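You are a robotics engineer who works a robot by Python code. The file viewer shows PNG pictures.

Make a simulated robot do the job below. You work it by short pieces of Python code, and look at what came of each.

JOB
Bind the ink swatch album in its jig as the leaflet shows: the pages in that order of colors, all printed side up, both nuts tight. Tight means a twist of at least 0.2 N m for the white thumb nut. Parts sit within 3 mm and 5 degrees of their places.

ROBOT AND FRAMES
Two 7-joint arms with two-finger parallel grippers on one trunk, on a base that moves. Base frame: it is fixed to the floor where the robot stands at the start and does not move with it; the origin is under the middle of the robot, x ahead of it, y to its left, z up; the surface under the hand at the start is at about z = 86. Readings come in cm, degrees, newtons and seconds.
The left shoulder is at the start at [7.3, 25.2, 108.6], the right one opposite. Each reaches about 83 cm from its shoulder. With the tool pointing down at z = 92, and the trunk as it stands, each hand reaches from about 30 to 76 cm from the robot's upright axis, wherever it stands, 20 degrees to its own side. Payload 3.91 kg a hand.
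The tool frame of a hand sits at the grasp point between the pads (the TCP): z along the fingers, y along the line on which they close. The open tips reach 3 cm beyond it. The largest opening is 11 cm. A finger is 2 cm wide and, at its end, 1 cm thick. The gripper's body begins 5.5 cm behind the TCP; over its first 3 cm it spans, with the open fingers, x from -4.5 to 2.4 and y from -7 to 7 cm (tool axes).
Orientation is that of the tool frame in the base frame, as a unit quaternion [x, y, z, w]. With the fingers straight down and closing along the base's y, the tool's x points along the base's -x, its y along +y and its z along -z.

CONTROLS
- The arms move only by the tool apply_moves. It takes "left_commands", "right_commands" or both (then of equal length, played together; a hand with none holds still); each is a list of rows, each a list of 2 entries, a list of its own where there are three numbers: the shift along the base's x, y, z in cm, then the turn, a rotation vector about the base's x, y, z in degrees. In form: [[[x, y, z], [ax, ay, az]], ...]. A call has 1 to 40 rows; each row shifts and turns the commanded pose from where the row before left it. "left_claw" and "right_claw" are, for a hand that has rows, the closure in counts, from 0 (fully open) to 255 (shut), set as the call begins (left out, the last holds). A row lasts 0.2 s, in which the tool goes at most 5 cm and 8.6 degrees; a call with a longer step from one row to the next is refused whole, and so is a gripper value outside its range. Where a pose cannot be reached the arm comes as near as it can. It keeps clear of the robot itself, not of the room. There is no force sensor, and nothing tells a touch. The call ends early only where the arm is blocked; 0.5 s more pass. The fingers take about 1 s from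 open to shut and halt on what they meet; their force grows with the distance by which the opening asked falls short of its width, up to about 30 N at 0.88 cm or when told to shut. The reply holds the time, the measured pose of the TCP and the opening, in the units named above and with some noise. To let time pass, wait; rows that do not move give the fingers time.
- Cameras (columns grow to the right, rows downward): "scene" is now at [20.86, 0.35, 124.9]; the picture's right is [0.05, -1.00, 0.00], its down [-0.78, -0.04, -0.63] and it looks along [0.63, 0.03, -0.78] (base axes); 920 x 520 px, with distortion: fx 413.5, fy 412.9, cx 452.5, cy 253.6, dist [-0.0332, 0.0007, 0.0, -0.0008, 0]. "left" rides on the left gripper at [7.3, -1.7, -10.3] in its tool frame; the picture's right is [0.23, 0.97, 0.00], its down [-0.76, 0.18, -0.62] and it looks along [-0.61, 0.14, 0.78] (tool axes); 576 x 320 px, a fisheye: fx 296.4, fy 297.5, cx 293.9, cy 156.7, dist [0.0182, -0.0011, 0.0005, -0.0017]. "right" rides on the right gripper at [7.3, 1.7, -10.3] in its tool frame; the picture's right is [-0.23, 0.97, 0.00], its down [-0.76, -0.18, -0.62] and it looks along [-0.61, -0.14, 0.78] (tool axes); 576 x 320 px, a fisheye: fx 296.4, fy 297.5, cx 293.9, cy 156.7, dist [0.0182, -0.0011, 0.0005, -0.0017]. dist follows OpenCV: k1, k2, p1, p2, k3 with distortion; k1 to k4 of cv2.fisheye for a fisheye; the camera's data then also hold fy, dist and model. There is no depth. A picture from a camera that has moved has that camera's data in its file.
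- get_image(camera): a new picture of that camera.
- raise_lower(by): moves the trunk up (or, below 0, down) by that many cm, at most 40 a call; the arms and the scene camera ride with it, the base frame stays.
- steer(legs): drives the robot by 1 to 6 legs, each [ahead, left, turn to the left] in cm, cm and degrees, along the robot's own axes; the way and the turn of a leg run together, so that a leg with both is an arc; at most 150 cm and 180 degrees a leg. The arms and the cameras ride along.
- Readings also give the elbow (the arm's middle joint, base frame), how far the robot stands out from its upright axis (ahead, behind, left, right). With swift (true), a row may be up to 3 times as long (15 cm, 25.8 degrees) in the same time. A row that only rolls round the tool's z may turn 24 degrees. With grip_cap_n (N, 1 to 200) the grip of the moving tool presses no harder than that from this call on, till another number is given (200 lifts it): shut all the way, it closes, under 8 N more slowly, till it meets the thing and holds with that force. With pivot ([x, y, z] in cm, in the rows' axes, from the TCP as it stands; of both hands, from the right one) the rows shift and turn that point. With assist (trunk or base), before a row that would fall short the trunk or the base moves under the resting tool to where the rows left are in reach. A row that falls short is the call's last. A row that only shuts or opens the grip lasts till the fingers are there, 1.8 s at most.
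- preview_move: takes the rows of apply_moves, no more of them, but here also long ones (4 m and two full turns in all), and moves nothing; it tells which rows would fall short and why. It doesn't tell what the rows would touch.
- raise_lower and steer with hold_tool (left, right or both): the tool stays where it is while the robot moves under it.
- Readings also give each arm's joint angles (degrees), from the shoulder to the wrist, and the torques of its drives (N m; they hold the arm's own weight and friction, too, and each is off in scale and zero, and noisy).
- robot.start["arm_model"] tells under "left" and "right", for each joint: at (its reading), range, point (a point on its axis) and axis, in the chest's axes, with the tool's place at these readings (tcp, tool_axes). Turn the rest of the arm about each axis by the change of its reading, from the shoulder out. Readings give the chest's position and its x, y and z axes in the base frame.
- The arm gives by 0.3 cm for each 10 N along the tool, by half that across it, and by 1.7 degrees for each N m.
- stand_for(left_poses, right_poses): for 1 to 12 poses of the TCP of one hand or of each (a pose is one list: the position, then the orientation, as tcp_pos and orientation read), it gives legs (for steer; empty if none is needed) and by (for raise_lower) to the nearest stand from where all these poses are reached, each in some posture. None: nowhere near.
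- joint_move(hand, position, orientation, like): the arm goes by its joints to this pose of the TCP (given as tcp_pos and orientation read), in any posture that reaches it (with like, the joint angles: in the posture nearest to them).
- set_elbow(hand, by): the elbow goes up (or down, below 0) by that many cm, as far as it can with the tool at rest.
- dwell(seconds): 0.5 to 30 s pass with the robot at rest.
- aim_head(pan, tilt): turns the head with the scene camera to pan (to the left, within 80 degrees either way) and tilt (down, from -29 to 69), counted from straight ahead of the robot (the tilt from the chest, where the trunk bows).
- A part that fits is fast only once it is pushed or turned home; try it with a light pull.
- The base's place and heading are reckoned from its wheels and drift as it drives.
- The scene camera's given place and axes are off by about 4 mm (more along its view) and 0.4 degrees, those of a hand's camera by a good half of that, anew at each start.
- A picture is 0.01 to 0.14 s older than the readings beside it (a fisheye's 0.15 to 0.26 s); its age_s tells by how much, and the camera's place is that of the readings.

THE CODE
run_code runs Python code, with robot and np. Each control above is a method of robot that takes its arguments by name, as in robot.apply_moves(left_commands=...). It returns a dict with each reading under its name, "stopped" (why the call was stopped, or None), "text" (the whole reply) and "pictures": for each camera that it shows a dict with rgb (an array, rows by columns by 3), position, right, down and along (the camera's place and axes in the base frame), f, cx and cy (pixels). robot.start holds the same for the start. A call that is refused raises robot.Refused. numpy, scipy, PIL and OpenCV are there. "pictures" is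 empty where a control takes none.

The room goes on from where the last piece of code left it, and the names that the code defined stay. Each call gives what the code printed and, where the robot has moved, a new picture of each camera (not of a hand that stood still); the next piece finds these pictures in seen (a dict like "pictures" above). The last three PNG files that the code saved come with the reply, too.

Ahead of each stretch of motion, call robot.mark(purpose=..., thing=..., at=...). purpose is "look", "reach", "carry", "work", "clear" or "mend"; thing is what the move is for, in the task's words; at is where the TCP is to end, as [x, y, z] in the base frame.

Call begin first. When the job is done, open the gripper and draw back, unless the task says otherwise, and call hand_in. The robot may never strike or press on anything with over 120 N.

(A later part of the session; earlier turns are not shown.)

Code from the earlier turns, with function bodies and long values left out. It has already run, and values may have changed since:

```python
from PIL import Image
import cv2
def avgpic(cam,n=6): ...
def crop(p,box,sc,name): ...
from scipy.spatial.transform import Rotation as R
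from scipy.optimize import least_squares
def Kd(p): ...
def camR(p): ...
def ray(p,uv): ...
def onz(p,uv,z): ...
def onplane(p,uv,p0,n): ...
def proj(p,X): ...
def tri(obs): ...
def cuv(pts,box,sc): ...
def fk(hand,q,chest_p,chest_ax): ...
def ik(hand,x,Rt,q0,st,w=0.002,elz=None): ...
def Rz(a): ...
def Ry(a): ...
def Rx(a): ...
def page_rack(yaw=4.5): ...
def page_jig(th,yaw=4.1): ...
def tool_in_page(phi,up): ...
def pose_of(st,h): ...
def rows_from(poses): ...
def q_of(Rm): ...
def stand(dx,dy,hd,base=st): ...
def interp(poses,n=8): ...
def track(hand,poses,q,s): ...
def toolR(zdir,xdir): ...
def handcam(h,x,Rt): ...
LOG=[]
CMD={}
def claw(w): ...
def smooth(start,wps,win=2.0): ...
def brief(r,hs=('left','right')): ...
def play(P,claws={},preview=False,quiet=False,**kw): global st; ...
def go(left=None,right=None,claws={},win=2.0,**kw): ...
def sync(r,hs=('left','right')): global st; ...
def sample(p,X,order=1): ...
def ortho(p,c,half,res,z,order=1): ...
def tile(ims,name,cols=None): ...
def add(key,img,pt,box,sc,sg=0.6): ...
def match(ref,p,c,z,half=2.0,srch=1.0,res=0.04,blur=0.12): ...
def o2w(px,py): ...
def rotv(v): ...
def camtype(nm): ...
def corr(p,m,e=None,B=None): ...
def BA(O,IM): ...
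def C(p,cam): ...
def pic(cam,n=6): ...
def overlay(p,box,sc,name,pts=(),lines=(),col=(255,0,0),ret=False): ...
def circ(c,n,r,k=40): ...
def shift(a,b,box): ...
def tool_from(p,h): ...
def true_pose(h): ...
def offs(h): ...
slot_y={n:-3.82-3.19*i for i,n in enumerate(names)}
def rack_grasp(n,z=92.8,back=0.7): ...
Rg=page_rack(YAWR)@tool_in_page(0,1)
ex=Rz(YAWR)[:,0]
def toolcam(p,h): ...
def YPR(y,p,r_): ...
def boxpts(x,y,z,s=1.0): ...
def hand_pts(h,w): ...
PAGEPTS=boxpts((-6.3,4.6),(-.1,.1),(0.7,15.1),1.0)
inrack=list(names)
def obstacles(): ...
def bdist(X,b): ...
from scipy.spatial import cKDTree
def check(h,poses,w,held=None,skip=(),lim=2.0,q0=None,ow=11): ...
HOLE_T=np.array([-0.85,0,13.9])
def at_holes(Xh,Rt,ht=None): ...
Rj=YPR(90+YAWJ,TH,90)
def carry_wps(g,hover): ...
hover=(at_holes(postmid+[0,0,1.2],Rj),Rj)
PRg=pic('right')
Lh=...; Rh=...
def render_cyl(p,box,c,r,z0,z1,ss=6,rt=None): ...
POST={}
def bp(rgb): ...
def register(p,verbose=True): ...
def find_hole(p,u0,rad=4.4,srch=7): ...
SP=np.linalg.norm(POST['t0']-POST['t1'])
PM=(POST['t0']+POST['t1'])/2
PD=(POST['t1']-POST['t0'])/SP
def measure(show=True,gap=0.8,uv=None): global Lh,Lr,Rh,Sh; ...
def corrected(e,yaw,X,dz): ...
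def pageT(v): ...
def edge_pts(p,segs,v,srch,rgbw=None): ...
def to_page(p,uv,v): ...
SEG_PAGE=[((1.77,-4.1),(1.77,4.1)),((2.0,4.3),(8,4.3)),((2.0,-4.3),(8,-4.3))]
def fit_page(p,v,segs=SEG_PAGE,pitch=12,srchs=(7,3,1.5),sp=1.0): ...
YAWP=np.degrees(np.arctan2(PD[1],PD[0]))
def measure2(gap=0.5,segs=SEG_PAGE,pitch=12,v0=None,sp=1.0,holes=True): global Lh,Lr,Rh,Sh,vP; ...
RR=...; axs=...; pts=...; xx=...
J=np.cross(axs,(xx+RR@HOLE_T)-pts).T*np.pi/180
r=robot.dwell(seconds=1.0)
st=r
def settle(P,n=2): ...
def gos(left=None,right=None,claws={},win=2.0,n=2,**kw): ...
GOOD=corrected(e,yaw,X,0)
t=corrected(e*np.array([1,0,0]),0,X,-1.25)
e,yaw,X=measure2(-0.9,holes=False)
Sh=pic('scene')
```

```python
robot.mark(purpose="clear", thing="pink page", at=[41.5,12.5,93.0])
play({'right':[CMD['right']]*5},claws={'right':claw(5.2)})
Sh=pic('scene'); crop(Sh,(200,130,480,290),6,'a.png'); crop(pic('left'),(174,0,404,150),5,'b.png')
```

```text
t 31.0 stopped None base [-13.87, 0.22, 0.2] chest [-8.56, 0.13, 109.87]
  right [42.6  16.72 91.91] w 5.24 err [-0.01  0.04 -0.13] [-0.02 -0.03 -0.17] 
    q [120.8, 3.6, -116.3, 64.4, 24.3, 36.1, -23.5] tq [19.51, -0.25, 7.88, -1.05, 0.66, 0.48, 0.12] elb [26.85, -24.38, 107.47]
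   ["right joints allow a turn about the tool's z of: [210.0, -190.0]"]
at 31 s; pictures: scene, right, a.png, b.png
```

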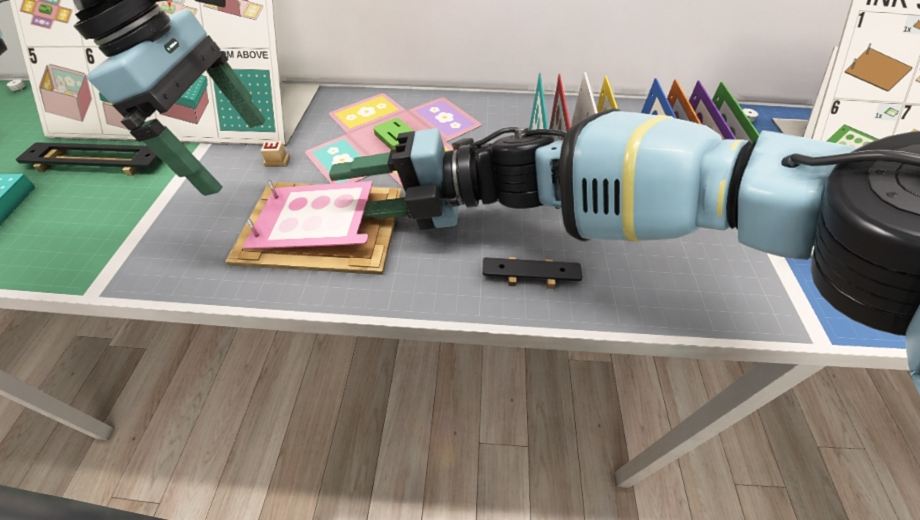

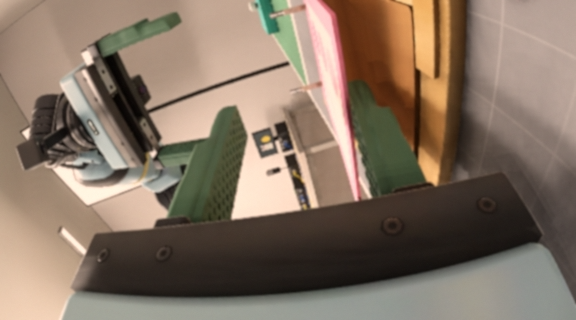

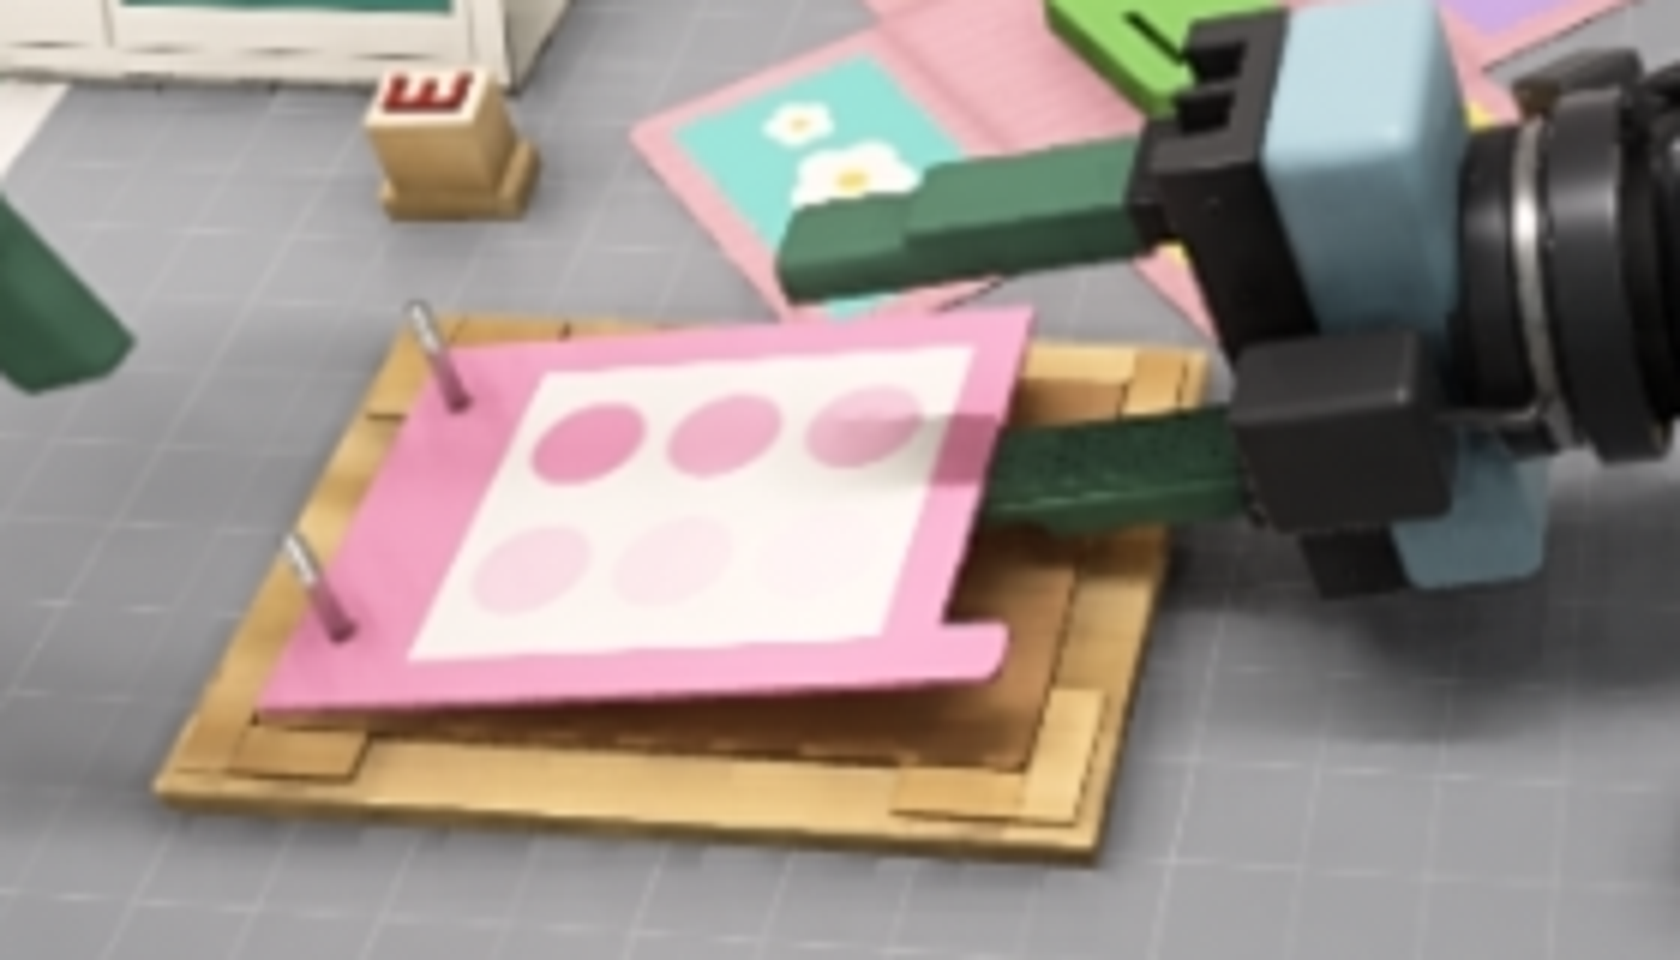

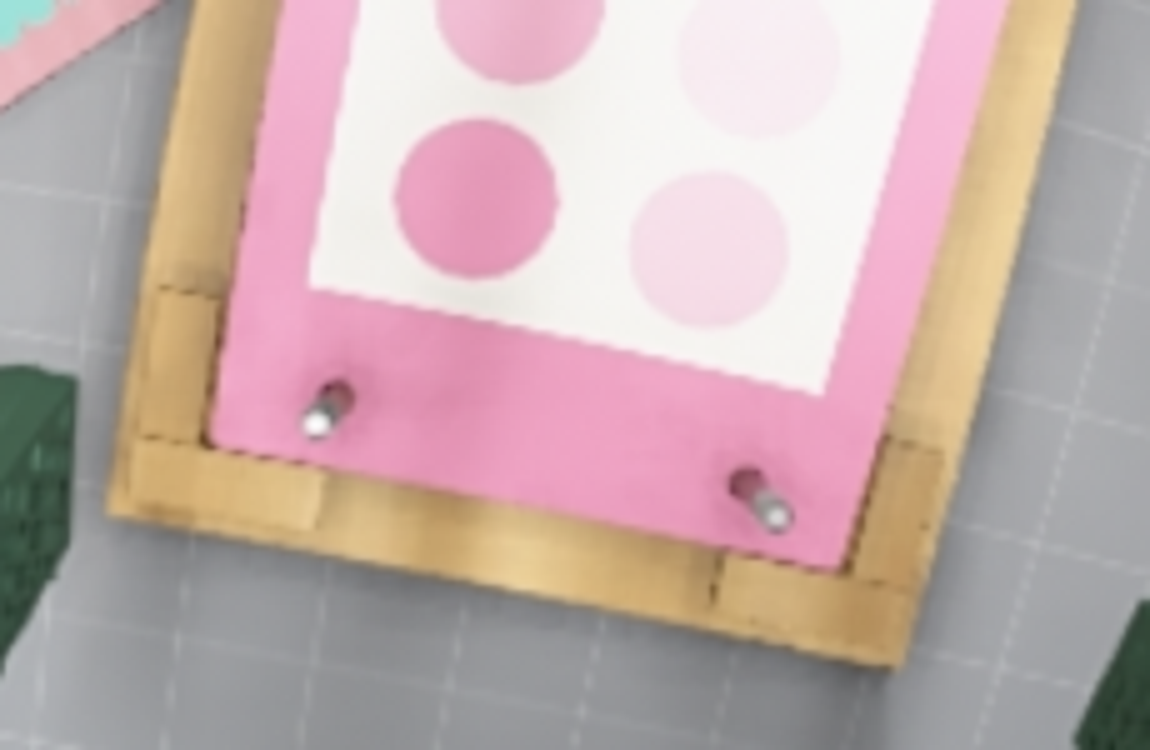

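```python
def grasp_pose(n,dy=-0.09,z=92.7):
    y=slot_y[n]; x=49.66+0.0612*(-3.85-y)
    return np.array([x+0.06,y+dy,z])-0.7*ex
def withdraw_wps(d=3.1,yaw=-7):
    x,Rt=CMD['right']; return [(x-d*Rt[:,2]+[0,0,-0.2],Rz(yaw)@Rt,1.3,3)]
def return_wps(g):
    return [(np.array([39.3,10.0,96.8]),YPR(66,10,82),3.5,8.2),(np.array([40.5,0.5*g[1]+3.5,98.3]),YPR(32,4,38),4.2,8.2),(g-5.8*ex+[0,0,1.2],Rg,4,8.2),(g-3.8*ex,Rg,2),(g,Rg,1.6)]
def show_grasp():
    global PRg
    PRg=pic('right',4); tc=toolcam(PRg,'right')
    overlay(tc,(190,0,410,220),4,'g.png',[[4.6,0,0.7]],[np.array([[t,y,0.7] for t in np.linspace(-6,4.6,12)]) for y in (-0.13,0.07)],col=(0,255,255))
g=grasp_pose('purple'); print(g)
p1=smooth(CMD['right'],withdraw_wps(),1.5); p2=smooth(p1[-1],return_wps(g))
tr=check('right',p1,5.2); tr=check('right',p2,2.5,skip=('purple',),q0=tr[-1][0])
play({'right':p1+p2[1:]},preview=True)
```

```text
[ 50.39 -26.28  92.7 ]
rows 4 near: {('body', 'table'): (1.12, 0.0), ('fing', 'table'): (1.6, 0.0), ('fing', 'jig'): (0.45, 0.0), ('wrist', 'teal'): (-0.31, 0.0), ('wrist', 'red'): (1.41, 2.0), ('body', 'bar'): (1.24, 4.0)}
  q end [ 121.   11. -113.   76.   26.   26.  -27.] min|j6| 26 maxerr 0.00
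rows 21 near: {('body', 'table'): (1.56, 0.0), ('body', 'bar'): (1.24, 0.0), ('wrist', 'teal'): (1.35, 0.0), ('wrist', 'red'): (1.73, 0.0), ('cam', 'teal'): (0.49, 2.0), ('fing', 'orange'): (0.26, 19.0), ('fing', 'green'): (-0.22, 19.5), ('wrist', 'table'): (1.7, 19.0), ('body', 'leafletR'): (1.92, 21.0)}
  q end [102.  56. -95. 110. -28. -56. -71.] min|j6| 4 maxerr 0.00
preview 25 rows: every row is in reach
at 31 s; pictures: scene
```

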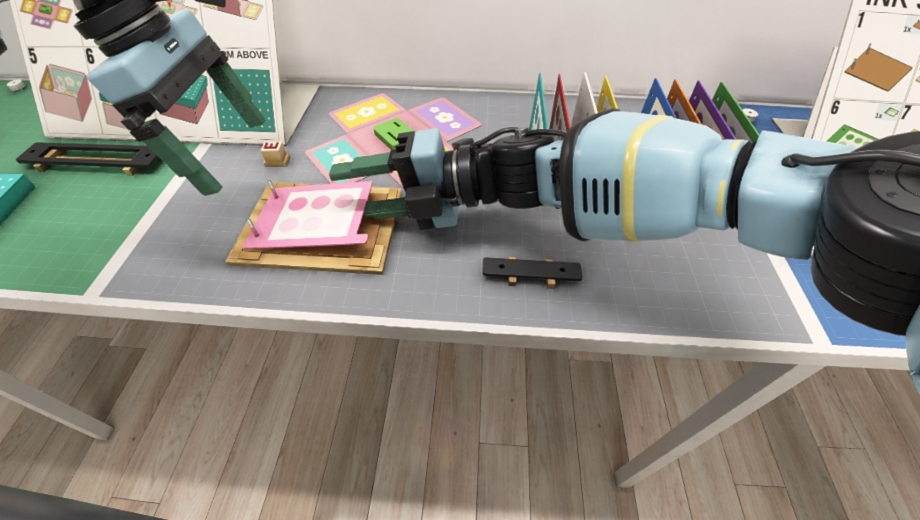

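```python
def return_wps(g):
    return [(np.array([38.5,12.0,96.6]),YPR(66,10,82),3.5,8.2),(np.array([40.0,0.5*g[1]+4.5,98.3]),YPR(32,4,38),4.2,8.2),(g-5.8*ex+[0,0,1.2],Rg,4,8.2),(g-3.8*ex,Rg,2),(g,Rg,1.6)]
def next_page(prev,n,wopen,d=3.1,w=1.4,dry=False):
    global g
    g=grasp_pose(n); p1=smooth(CMD['right'],withdraw_wps(d),1.5); p2=smooth(p1[-1],return_wps(g))
    tr=check('right',p1,wopen,lim=1.2); tr=check('right',p2,w,skip=(n,),q0=tr[-1][0],lim=1.2)
    pv=robot.preview_move(right_commands=rows_from(p1+p2[1:])); print(pv['text'])
    if dry or 'every row' not in pv['text']: return
    robot.mark(purpose="clear", thing=prev+" page", at=list(map(float,p1[-1][0])))
    play({'right':p1},quiet=True)
    if st['stopped']: brief(st); return
    robot.mark(purpose="reach", thing=n+(" page" if n!='cover' else ''), at=list(map(float,g)))
    play(settle({'right':p2},1),claws={'right':claw(w)})
    show_grasp(); crop(pic('scene',4),(200,140,420,290),4,'a.png')
next_page('pink','purple',5.2); nstack=1
```

```text
rows 4 near: {('body', 'table'): (1.12, 0.0), ('fing', 'jig'): (0.45, 0.0), ('wrist', 'teal'): (-0.31, 0.0)}
  q end [ 121.   11. -113.   76.   26.   26.  -27.] min|j6| 26 maxerr 0.00
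rows 21 near: {('cam', 'teal'): (1.18, 2.0), ('fing', 'green'): (0.33, 19.0), ('fing', 'orange'): (0.81, 19.0)}
  q end [102.  55. -95. 110. -28. -56. -71.] min|j6| 2 maxerr 0.00
every row is in reach
t 36.8 stopped None base [-13.87, 0.22, 0.2] chest [-8.57, 0.13, 109.9]
  right [ 50.38 -26.22  92.75] w 1.34 err [-0.01  0.06  0.05] [ 0.25 -0.15  0.15] 
    q [100.9, 55.4, -94.1, 110.3, -28.7, -55.4, -71.5] tq [14.66, 2.44, 9.0, 1.94, -0.56, -0.13, 0.06] elb [13.31, -50.69, 101.06]
   ["right joints allow a turn about the tool's z of: [360.0, -130.0]"]
at 37 s; pictures: scene, right, g.png, a.png
```

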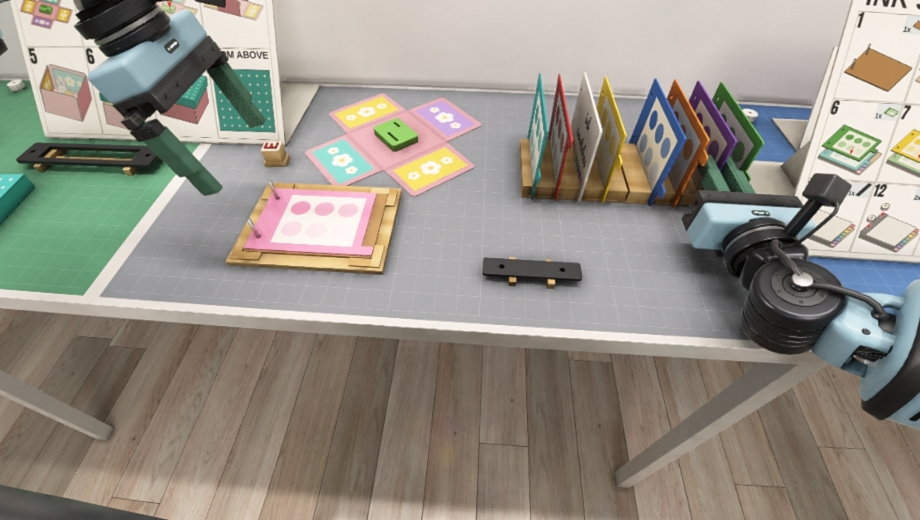

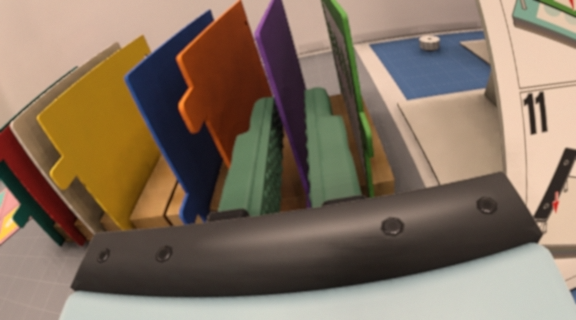

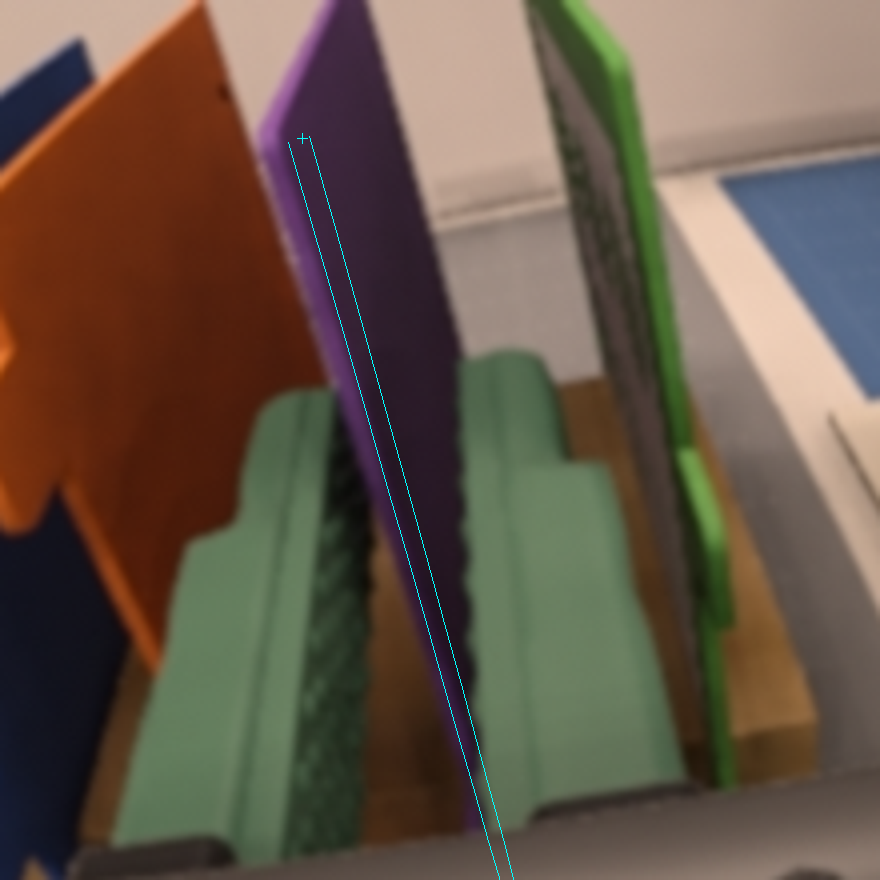

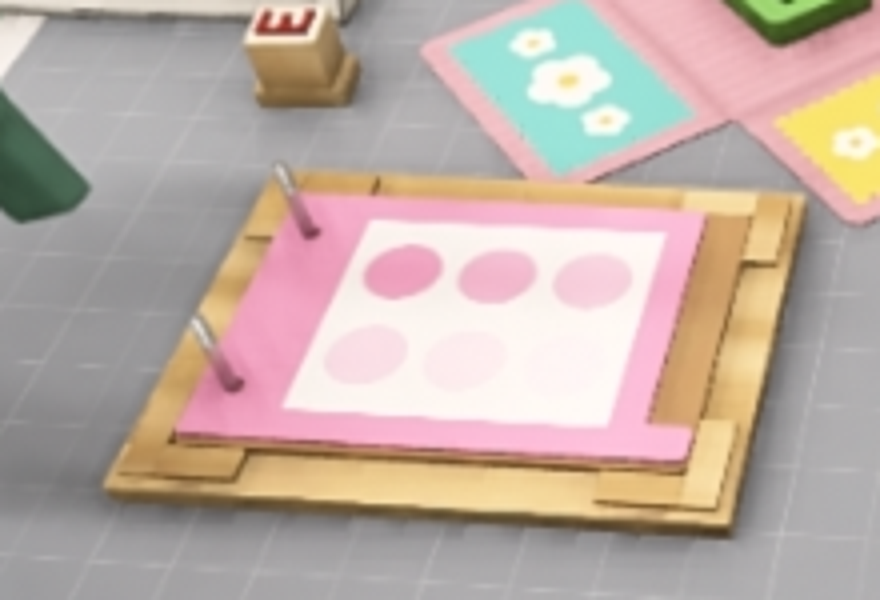

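```python
def carry_wps(g,hover):
    up=g+[0,0,14.4]-3*ex
    return [(g+[0,0,2.5],Rg,1.6),(up,Rg,4),(np.array([43,0.45*g[1]+5,106.2]),YPR(32,3,38),4.2,8.2),(np.array([38.7,11.2,98.8]),YPR(68,10,82),4.2,8.2),(hover[0]+[-0.6,-0.8,1.1],Rz(-4)@hover[1],3,6),(hover[0],hover[1],1.0,3)]
def take(n,dy=0.0,gap=0.4,meas=True,held=PAGEPTS):
    global e,yaw,X,hover
    g=CMD['right'][0]+[0,dy,0]; hover=(GOOD[0]+[0,0,gap],GOOD[1])
    path=smooth((g,Rg),carry_wps(g,hover))
    tr=check('right',path,0.2,held,skip=(n,'rack'),lim=1.2)
    pv=robot.preview_move(right_commands=rows_from([CMD['right']]+path)); print(pv['text'])
    if 'every row' not in pv['text']: return
    play({'right':[CMD['right'],(g,Rg),(g,Rg)]},claws={'right':255},quiet=True); print('width',st['right_gripper_width'])
    if st['stopped'] or not 0.03<st['right_gripper_width']<0.4: brief(st); return
    robot.mark(purpose="carry", thing=n+(" page" if n!='cover' else ''), at=list(map(float,GOOD[0]-[0,0,1.25])))
    play(settle({'right':path},2)); inrack.remove(n)
    if meas: e,yaw,X=measure2(0.31+gap)
take('purple',0.1)
```

```text
rows 25 near: {('fing', 'green'): (1.03, 0.0), ('held', 'table'): (0.3, 0.0), ('held', 't0'): (0.5, 25.0), ('held', 't1'): (0.37, 25.0), ('wrist', 'teal'): (-0.26, 25.0)}
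  q end [ 128.    1. -127.   66.   42.   40.  -32.] min|j6| 1 maxerr 0.00
every row is in reach
width 0.08
t 43.1 stopped None base [-13.87, 0.22, 0.2] chest [-8.57, 0.13, 109.9]
  right [42.55 16.84 93.78] w 0.08 err [-0.03  0.15  0.09] [-0.11  0.11 -0.24] 
    q [128.0, 1.1, -125.7, 66.3, 40.8, 38.4, -30.7] tq [19.49, 1.28, 7.47, -2.01, 0.72, 0.5, 0.01] elb [26.42, -23.25, 111.25]
   ["right joints allow a turn about the tool's z of: [210.0, -190.0]"]
reg [0.068, 0.068, -0.349, -0.062, 0.006, 0.094] res 0.0026 of 0.0075
top face over tips 0.74; need shift [0.249, 0.01] yaw -0.87 pitch 12.1 roll -0.1 res 0.007 [68 31 47]
  holes in page frame [[-0.009, -3.463], [-0.01, 3.468]]
at 43 s; pictures: scene, right, m.png
```

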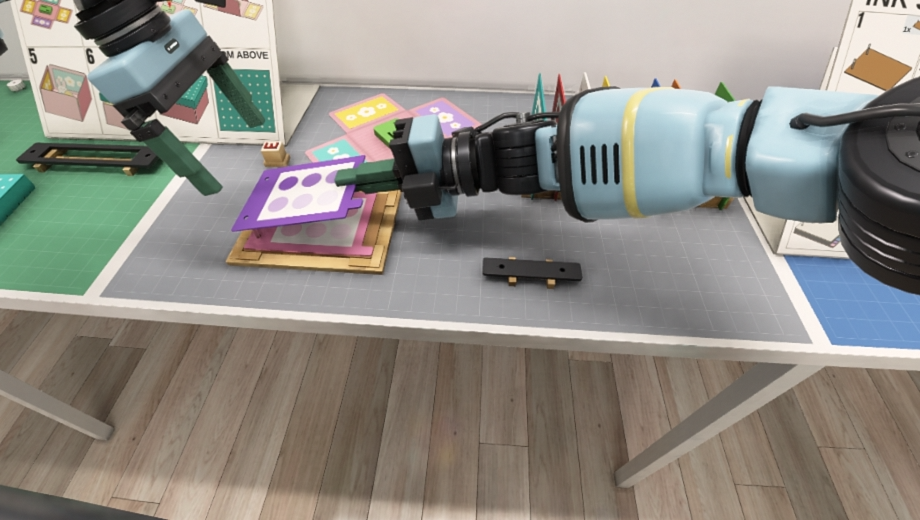

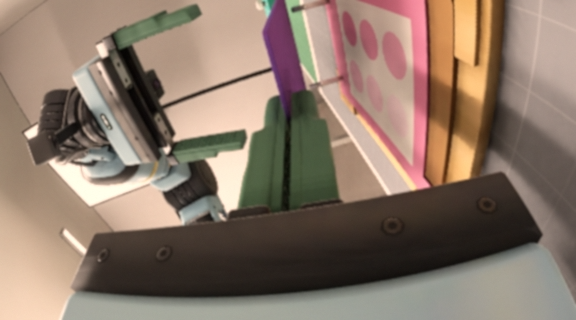

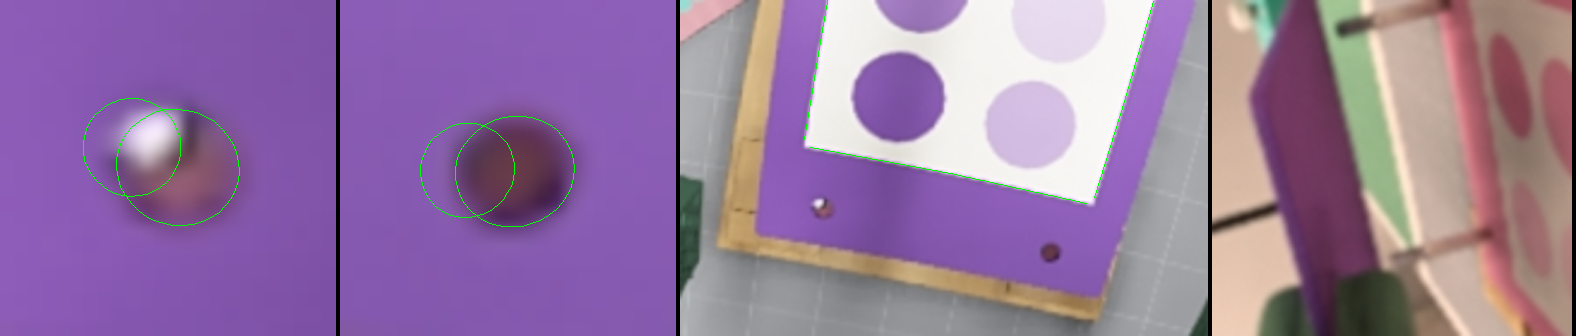

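```python
GOODS=[]
def thread(segs=SEG_PAGE,depth=0.95,th=0.0):
    global e,yaw,X
    top=X[:,2].mean()-90.25
    t=corrected(e,yaw,X,0.33+th-top)
    gos(right=[(t[0],t[1],0.4,0.8)],win=1.5,quiet=True)
    e,yaw,X=measure2(0.33+th,segs,holes=False); Image.open('m.png').save('m0.png')
    err=np.hypot(e[0],e[1]+0.02)+abs(yaw)*0.061
    if err>0.13: print('not centred',err); return False
    top=X[:,2].mean()-90.25
    t=corrected(e,yaw,X,0); GOODS.append(t)
    gos(right=[(t[0]-[0,0,0.08],t[1],0.08,0.3),(t[0]-[0,0,0.45],t[1],0.3,1),(t[0]-[0,0,top+depth],t[1],0.45,1)],win=1.3)
    e,yaw,X=measure2(-depth,segs,holes=False)
    return abs(X[:,2].mean()-90.25+depth)<0.2 and np.hypot(*e[:2])<0.1
print(thread())
```

```text
reg [0.042, 0.067, -0.331, -0.101, -0.009, 0.081] res 0.0025 of 0.0075
top face over tips 0.31; need shift [0.007, -0.011] yaw -0.15 pitch 12.1 roll 0.0 res 0.007 [68 31 48]
t 45.9 stopped None base [-13.87, 0.22, 0.2] chest [-8.56, 0.13, 109.9]
  right [42.59 16.89 92.02] w 0.08 err [-0.01  0.19 -0.  ] [-0.18  0.13  0.21] 
    q [125.6, 1.1, -125.3, 65.4, 40.2, 37.8, -32.1] tq [19.88, 0.13, 7.56, -1.99, 0.71, 0.56, 0.07] elb [26.62, -23.58, 110.05]
   ["right joints allow a turn about the tool's z of: [210.0, -190.0]"]
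reg [0.052, 0.079, -0.337, -0.096, 0.003, 0.09] res 0.0025 of 0.0075
top face over tips -0.99; need shift [0.082, -0.035] yaw -0.22 pitch 12.1 roll -0.0 res 0.007 [68 33 50]
True
at 46 s; pictures: scene, right, m0.png, m.png
```

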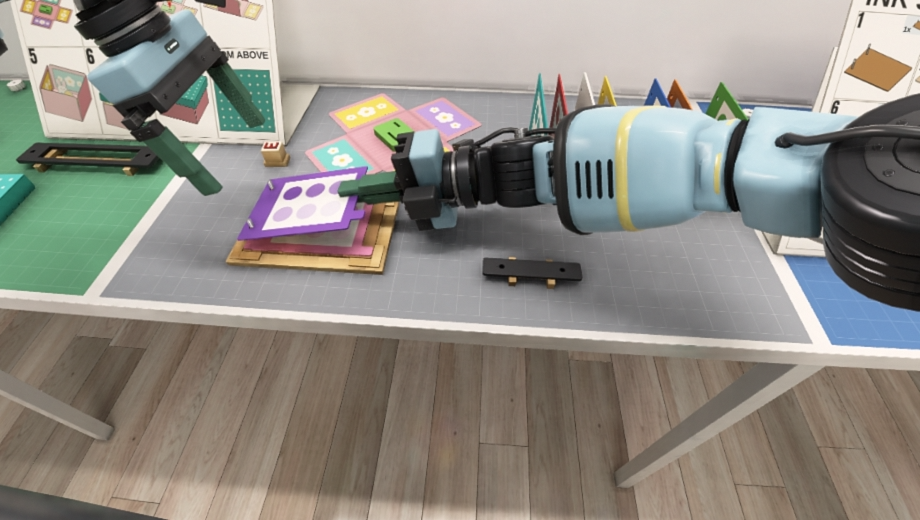

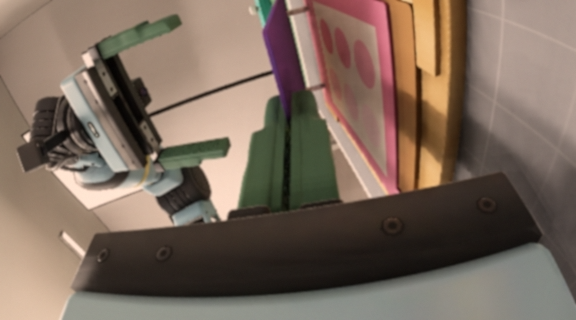

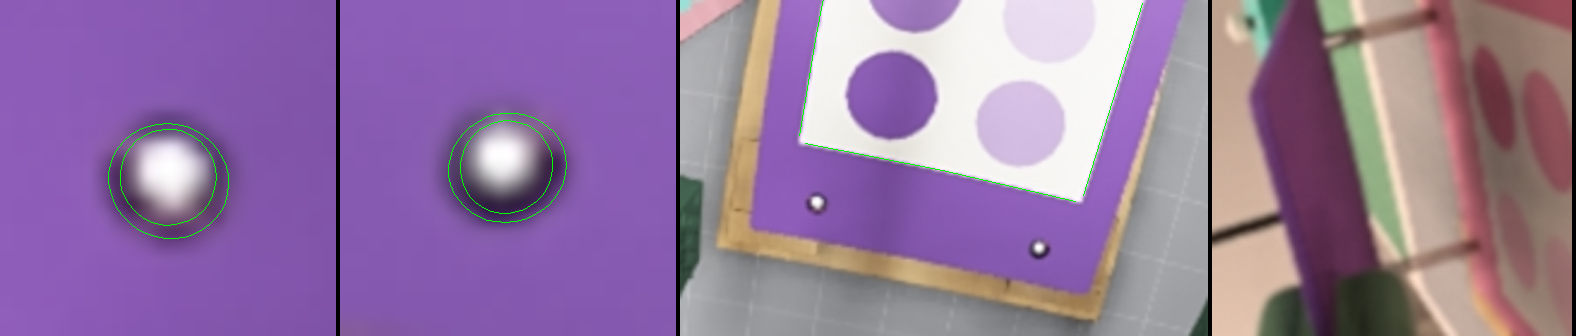

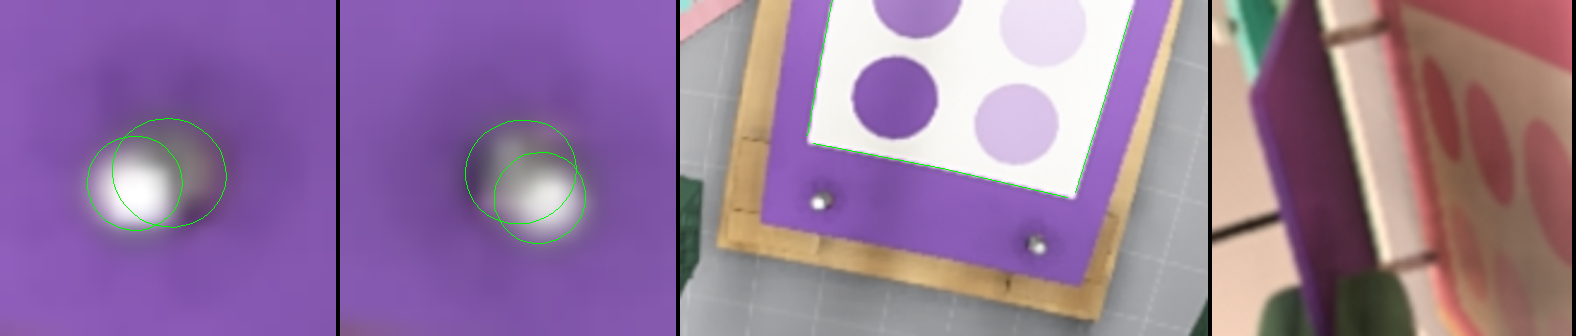

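```python
def grasp_pose(n,dy=0.0,z=92.7):
    y=slot_y[n]; x=49.66+0.0612*(-3.85-y)
    return np.array([x+0.06,y+dy,z])-0.7*ex
def release(prev):
    w=5.2-0.41*nstack
    robot.mark(purpose="clear", thing=prev+(" page" if prev!='cover' else ''), at=list(map(float,CMD['right'][0]-3.1*CMD['right'][1][:,2])))
    play({'right':[CMD['right']]*4},claws={'right':claw(w)},quiet=True)
    crop(pic('scene',2),(200,130,480,290),3,'r.png'); return w
GOOD=GOODS[-1]
w=release('purple'); next_page('purple','blue',w); nstack=2
```

```text
rows 4 near: {('body', 'table'): (1.1, 0.0), ('fing', 'jig'): (0.63, 0.0), ('fing', 'stack'): (0.48, 0.0), ('wrist', 'teal'): (0.02, 0.0)}
  q end [ 125.   10. -121.   77.   44.   27.  -39.] min|j6| 27 maxerr 0.00
rows 21 near: {('cam', 'teal'): (1.11, 2.0), ('fing', 'orange'): (0.47, 19.0)}
  q end [ 90.  46. -80. 111. -27. -60. -85.] min|j6| 1 maxerr 0.00
every row is in reach
t 53.0 stopped None base [-13.87, 0.22, 0.2] chest [-8.53, 0.05, 109.6]
  right [ 49.96 -19.73  92.71] w 1.43 err [-0.04  0.08  0.01] [-0.09  0.16 -0.02] 
    q [90.4, 46.5, -80.2, 111.5, -25.9, -60.7, -85.4] tq [14.52, 1.88, 8.35, 2.98, -0.75, -0.08, 0.06] elb [15.02, -46.96, 96.42]
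   ["right joints allow a turn about the tool's z of: [280.0, -130.0]"]
at 53 s; pictures: scene, right, r.png, g.png, a.png
```

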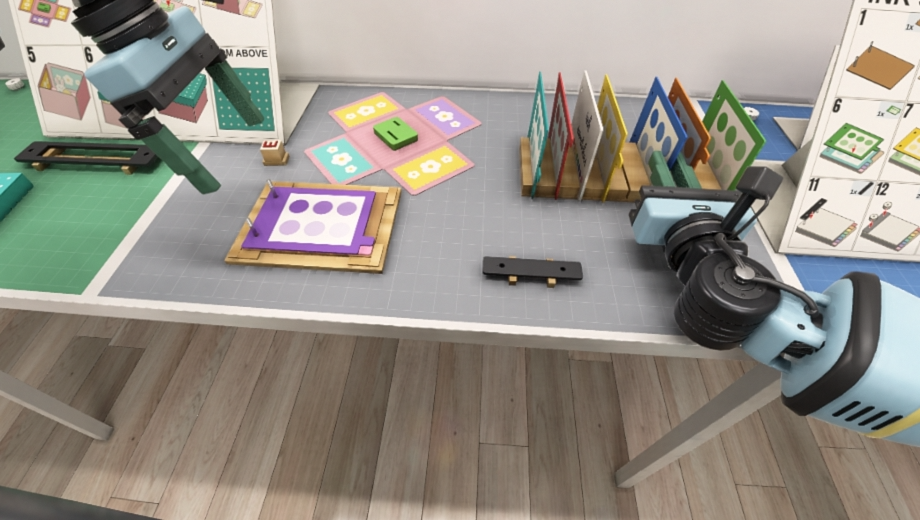

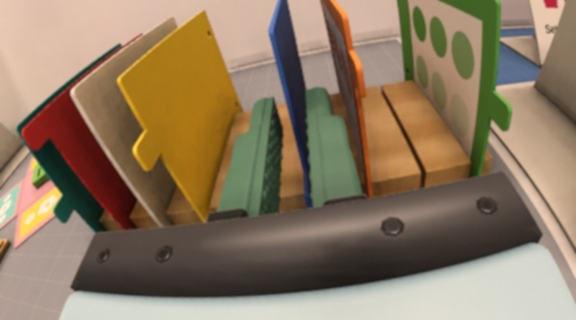

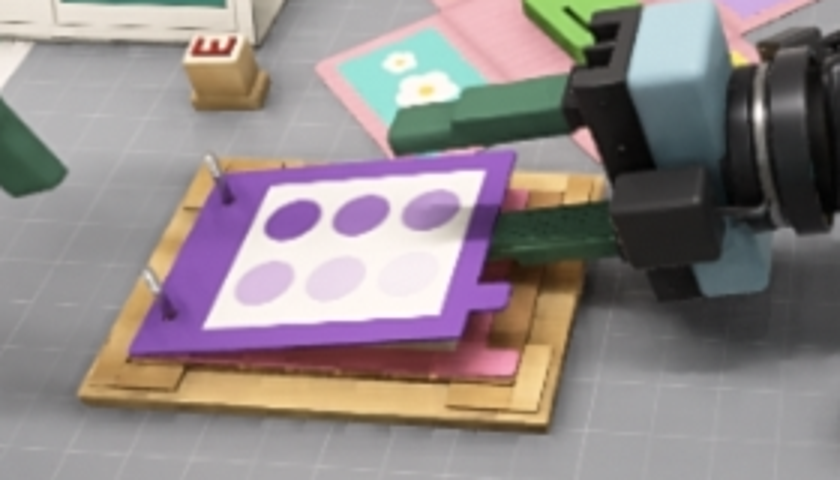

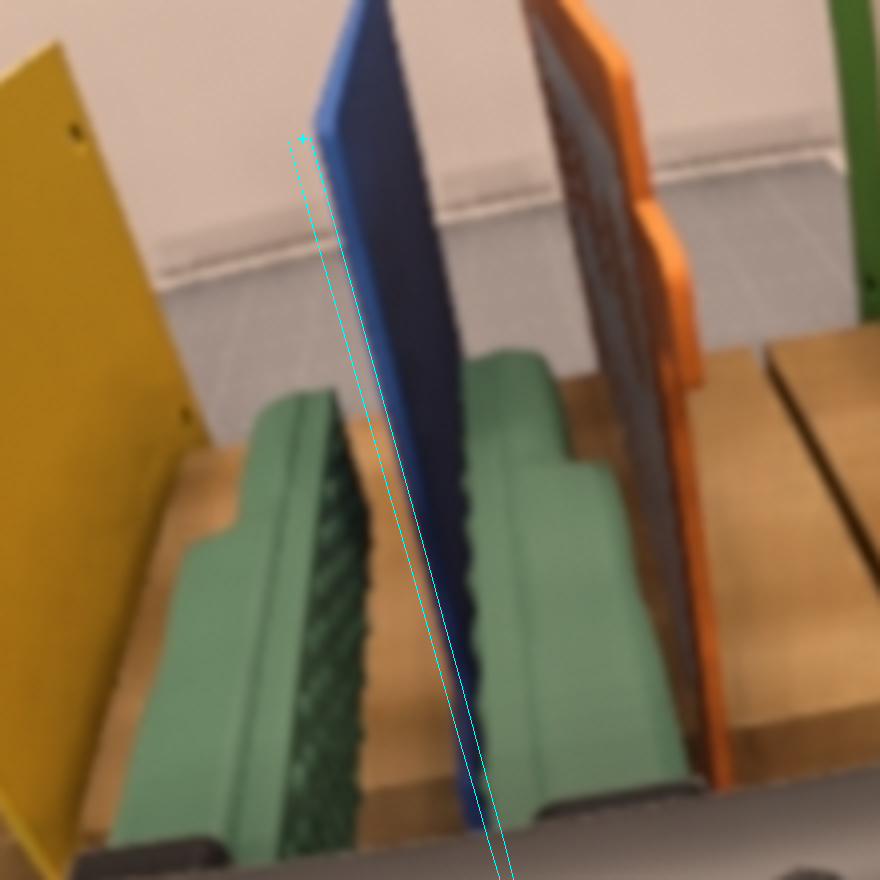

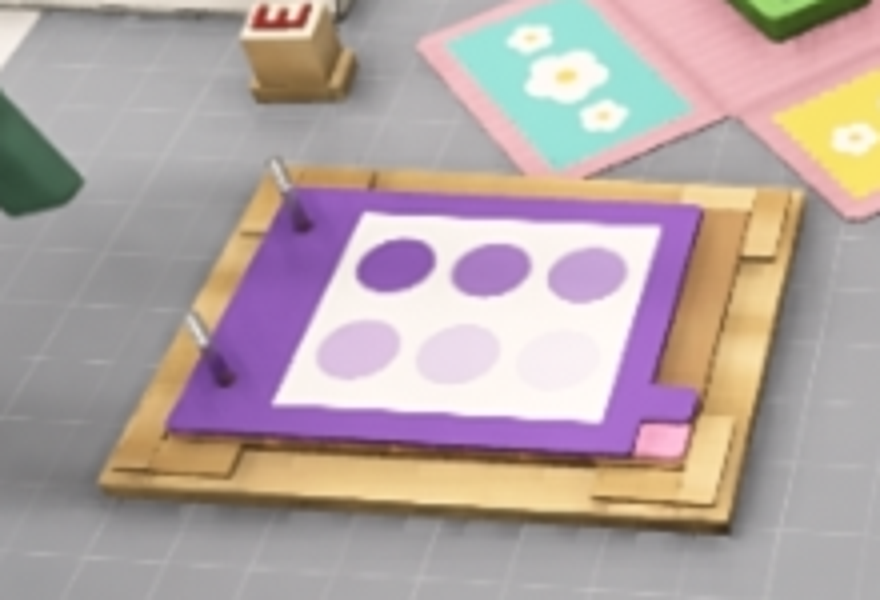

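```python
def make_ret(p1_,p2_,z2=98.3):
    def f(g): return [(np.array([38.5,12.0,96.6]),YPR(66,p1_,82),3.5,8.2),(np.array([40.0,0.5*g[1]+4.5,z2]),YPR(32,p2_,38),4.2,8.2),(g-5.8*ex+[0,0,1.2],Rg,4,8.2),(g-3.8*ex,Rg,2),(g,Rg,1.6)]
    return f
for pp in ((10,4),(16,14),(20,20)):
    q=np.array(st['right_joint angles']); cur=CMD['right']; print(pp)
    for n in ['teal','green','yellow','orange','red','cover']:
        hv=(GOOD[0]+[0,0,.4],GOOD[1]); ins=(GOOD[0]-[0,0,1.28],GOOD[1])
        o=track('right',interp(smooth(cur,carry_wps(cur[0],hv))+[ins],2),q,st); q=o[-1][0]; ej=o[-1][2]; qj=q
        wd=(ins[0]-4*ins[1][:,2],Rz(-7)@ins[1]); gg=grasp_pose(n)
        o=track('right',interp([ins]+smooth(wd,make_ret(*pp)(gg)),2),q,st); q=o[-1][0]; cur=(gg,Rg)
        print('  jig',qj.round(0),ej.round(0),n,q.round(0),o[-1][2].round(0),'step %.0f'%np.abs(np.diff([a[0] for a in o],axis=0)).max())
```

```text
(10, 4)
  jig [ 131.   -3. -137.   66.   58.   43.  -40.] [ 26. -21. 113.] teal [ 158.  -14. -147.  117.  164.   81. -172.] [ 20. -15. 126.] step 38
  jig [  94.    5.  -66.   66.  122.  -44. -158.] [ 23. -25.  94.] green [  63.   50.  -43.  110.  -23.  -40. -102.] [  7. -49.  90.] step 34
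  jig [  87.    1.  -53.   66.  106.  -51. -153.] [ 22. -23.  91.] yellow [  73.   32.  -59.  109.  -30.  -60. -105.] [ 14. -40.  88.] step 13
  jig [  85.   -1.  -49.   66.  101.  -54. -152.] [ 21. -22.  91.] orange [  63.   41.  -44.  111.  -25.  -46. -109.] [  9. -45.  87.] step 11
  jig [  84.   -2.  -47.   66.   99.  -56. -152.] [ 21. -22.  90.] red [  71.   20.  -57.  105.  -34.  -62. -111.] [ 15. -34.  85.] step 10
  jig [  81.   -5.  -39.   66.   92.  -60. -151.] [ 20. -20.  89.] cover [  63.   19.  -46.  107.  -33.  -55. -119.] [ 12. -34.  83.] step 8
(16, 14)
  jig [ 131.   -3. -137.   66.   58.   43.  -40.] [ 26. -21. 113.] teal [104.  22. -97. 102. -21. -80. -80.] [ 24. -35.  99.] step 28
  jig [ 130.   -2. -135.   66.   55.   42.  -39.] [ 26. -22. 112.] green [ 82.  58. -69. 110. -28. -46. -82.] [ 10. -52.  97.] step 24
  jig [  93.    5.  -66.   66.  122.  -44. -158.] [ 23. -25.  94.] yellow [ 97.  37. -89. 109. -25. -70. -83.] [ 19. -43.  97.] step 35
  jig [ 131.   -3. -136.   66.   57.   43.  -40.] [ 26. -21. 112.] orange [ 91.  51. -81. 111. -27. -57. -82.] [ 14. -49.  97.] step 25
  jig [ 132.   -3. -137.   66.   58.   44.  -40.] [ 26. -21. 113.] red [101.  27. -94. 105. -22. -77. -82.] [ 22. -38.  98.] step 27
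  jig [ 131.   -3. -136.   66.   56.   43.  -40.] [ 26. -21. 112.] cover [ 95.  32. -86. 107. -25. -72. -87.] [ 20. -40.  96.] step 23
(20, 20)
  jig [ 131.   -3. -137.   66.   58.   43.  -40.] [ 26. -21. 113.] teal [ 99.  22. -92. 102. -23. -78. -84.] [ 23. -35.  97.] step 39
  jig [ 132.   -4. -138.   66.   59.   44.  -41.] [ 26. -21. 113.] green [ 110.   59. -105.  109.  -30.  -54.  -64.] [ 13. -52. 104.] step 40
  jig [ 123.    3. -119.   66.   31.   35.  -27.] [ 27. -24. 108.] yellow [ 125.   30. -125.  109.  -15.  -79.  -57.] [ 23. -40. 109.] step 9
  jig [ 119.    5. -111.   66.   16.   33.  -19.] [ 27. -25. 106.] orange [ 134.   40. -138.  111.  -21.  -71.  -47.] [ 20. -45. 113.] step 8
  jig [ 114.    7. -102.   66.   -1.   33.   -8.] [ 26. -26. 104.] red [ 142.    3. -147.  105.    6.  -84.  -32.] [ 25. -25. 118.] step 7
  jig [109.   7. -94.  66. -16.  33.   1.] [ 26. -26. 101.] cover [ 141.    9. -147.  107.    1.  -84.  -34.] [ 25. -29. 118.] step 8
at 53 s; pictures: none, as the robot has not moved
```

```python
def carry_wps(g,hover,dl=0):
    up=g+[0,0,14.4]-3*ex; k=max(dl,0)*0.22
    return [(g+[0,0,2.5],Rg,1.6),(up,Rg,4),(np.array([43,0.45*g[1]+5,106.2+k]),YPR(32,3+dl,38),4.2,8.2),(np.array([38.7,11.2,98.8+min(dl,0)*0.2]),YPR(68,10+dl*0.8,82),4.2,8.2),(hover[0]+[-0.6,-0.8,1.1],Rz(-4)@hover[1],3,6),(hover[0],hover[1],1.0,3)]
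def return_wps(g,dl=0):
    return [(np.array([38.5,12.0,96.6]),YPR(66,12+dl*0.8,82),3.5,8.2),(np.array([40.0,0.5*g[1]+4.5,98.3]),YPR(32,10+dl,38),4.2,8.2),(g-5.8*ex+[0,0,1.2],Rg,4,8.2),(g-3.8*ex,Rg,2),(g,Rg,1.6)]
def best_path(mk,q0,elz,dls,verbose=False):
    res=[]
    for dl in dls:
        path=mk(dl); o=track('right',interp(path,2),q0,st); Q=np.array([a[0] for a in o])
        c=np.abs(np.diff(Q,axis=0)).max()*0.5+abs(o[-1][2][2]-elz)+(50 if abs(Q[-1][4])>75 else 0)+max(a[1] for a in o)*10
        res.append((c,dl,path,Q[-1],o[-1][2][2]))
        if verbose: print(dl,round(c,1),Q[-1].round(0),o[-1][2].round(0))
    cs=np.array([a[0] for a in res]); rob=np.array([cs[i]+0.3*cs[max(i-1,0):i+2].max() for i in range(len(cs))])
    b=res[rob.argmin()]; print('pitch',b[1],'cost %.1f'%b[0],'elbow z %.0f'%b[4]); return b[2]
def take(n,dy=0.0,gap=0.4,meas=True,held=PAGEPTS):
    global e,yaw,X,hover
    g=CMD['right'][0]+[0,dy,0]; hover=(GOOD[0]+[0,0,gap],GOOD[1])
    path=best_path(lambda dl:smooth((g,Rg),carry_wps(g,hover,dl)),np.array(st['right_joint angles']),108,range(-12,9,2),True)
    tr=check('right',path,0.2,held,skip=(n,'rack'),lim=1.2)
    pv=robot.preview_move(right_commands=rows_from([CMD['right']]+path)); print(pv['text'])
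    return g,path,'every row' in pv['text']
def take_go(n,g,path,gap=0.4,meas=True):
    global e,yaw,X
    play({'right':[CMD['right'],(g,Rg),(g,Rg)]},claws={'right':255},quiet=True); print('width',st['right_gripper_width'])
    if st['stopped'] or not 0.03<st['right_gripper_width']<0.4: brief(st); return False
    robot.mark(purpose="carry", thing=n+(" page" if n!='cover' else ''), at=list(map(float,GOOD[0]-[0,0,1.25])))
    play(settle({'right':path},2)); inrack.remove(n)
    if meas: e,yaw,X=measure2(0.31+gap)
    return not st['stopped']
g,path,ok=take('blue',-0.03)
```

```text
-12 4.8 [ 126.    3. -120.   67.   33.   35.  -27.] [ 27. -24. 110.]
-10 5.8 [ 127.    2. -123.   67.   38.   36.  -30.] [ 27. -24. 111.]
-8 7.1 [ 129.    1. -126.   67.   43.   38.  -32.] [ 26. -23. 111.]
-6 8.8 [ 130.    0. -129.   67.   48.   39.  -35.] [ 26. -23. 112.]
-4 10.6 [ 132.   -1. -133.   67.   52.   41.  -37.] [ 26. -22. 113.]
-2 13.8 [ 133.   -3. -136.   67.   57.   43.  -39.] [ 26. -21. 114.]
0 16.6 [ 134.   -3. -137.   67.   58.   43.  -39.] [ 26. -21. 114.]
2 76.4 [  95.    5.  -67.   67.  122.  -43. -155.] [ 24. -25.  95.]
4 72.1 [  95.    5.  -66.   67.  121.  -44. -155.] [ 24. -25.  95.]
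6 70.5 [  94.    4.  -64.   67.  118.  -45. -154.] [ 24. -25.  95.]
8 69.8 [  93.    4.  -62.   67.  116.  -46. -153.] [ 23. -25.  94.]
pitch -12 cost 4.8 elbow z 110
rows 26 near: {('fing', 'orange'): (1.04, 0.0), ('held', 'table'): (0.3, 0.0), ('held', 't0'): (0.49, 26.0), ('held', 't1'): (0.36, 26.0), ('wrist', 'teal'): (0.02, 26.0)}
  q end [ 126.    3. -120.   67.   33.   35.  -27.] min|j6| 2 maxerr 0.00
every row is in reach
at 53 s; pictures: scene
```

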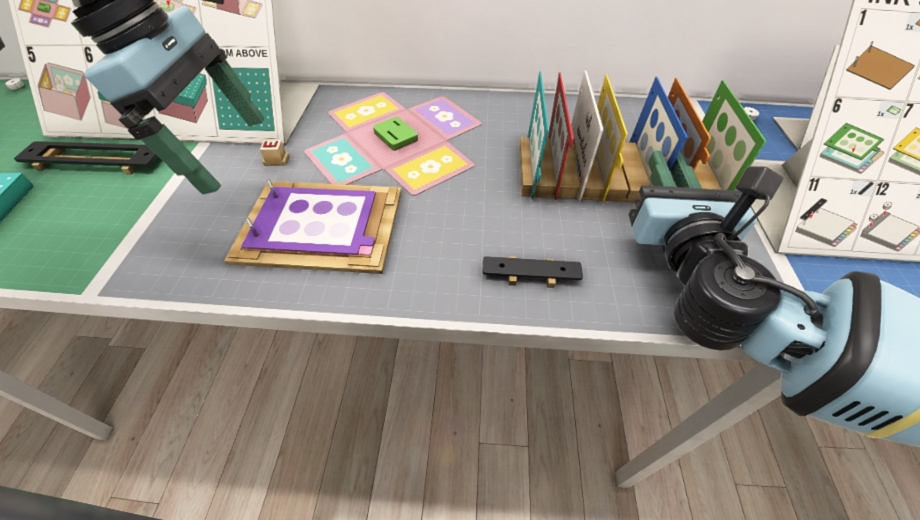

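```python
def margin_other(path,held=PAGEPTS):
    other=cKDTree(np.concatenate(list(hand_pts('left',11).values()))@CMD['left'][1].T+CMD['left'][0])
    return min(other.query(held@Rt.T+x)[0].min() for x,Rt in interp(path,2))
m=margin_other(path); print(m)
if ok and m>2: take_go('blue',g,path)
```

```text
3.80016748308616
width 0.09
t 59.5 stopped None base [-13.87, 0.22, 0.2] chest [-8.49, 0.02, 109.78]
  right [42.6  16.85 93.77] w 0.09 err [0.   0.15 0.09] [-0.18  0.03 -0.03] 
    q [125.3, 3.3, -120.0, 67.1, 32.2, 35.3, -26.5] tq [19.11, 0.93, 8.02, -1.93, 0.7, 0.52, 0.11] elb [26.51, -24.36, 109.86]
   ["right joints allow a turn about the tool's z of: [210.0, -190.0]"]
reg [0.075, 0.079, -0.351, -0.086, 0.023, 0.103] res 0.0026 of 0.0075
top face over tips 0.68; need shift [0.024, -0.046] yaw 0.17 pitch 12.1 roll -0.0 res 0.007 [68 30 48]
  holes in page frame [[0.018, -3.465], [-0.019, 3.514]]
at 60 s; pictures: scene, right, m.png
```

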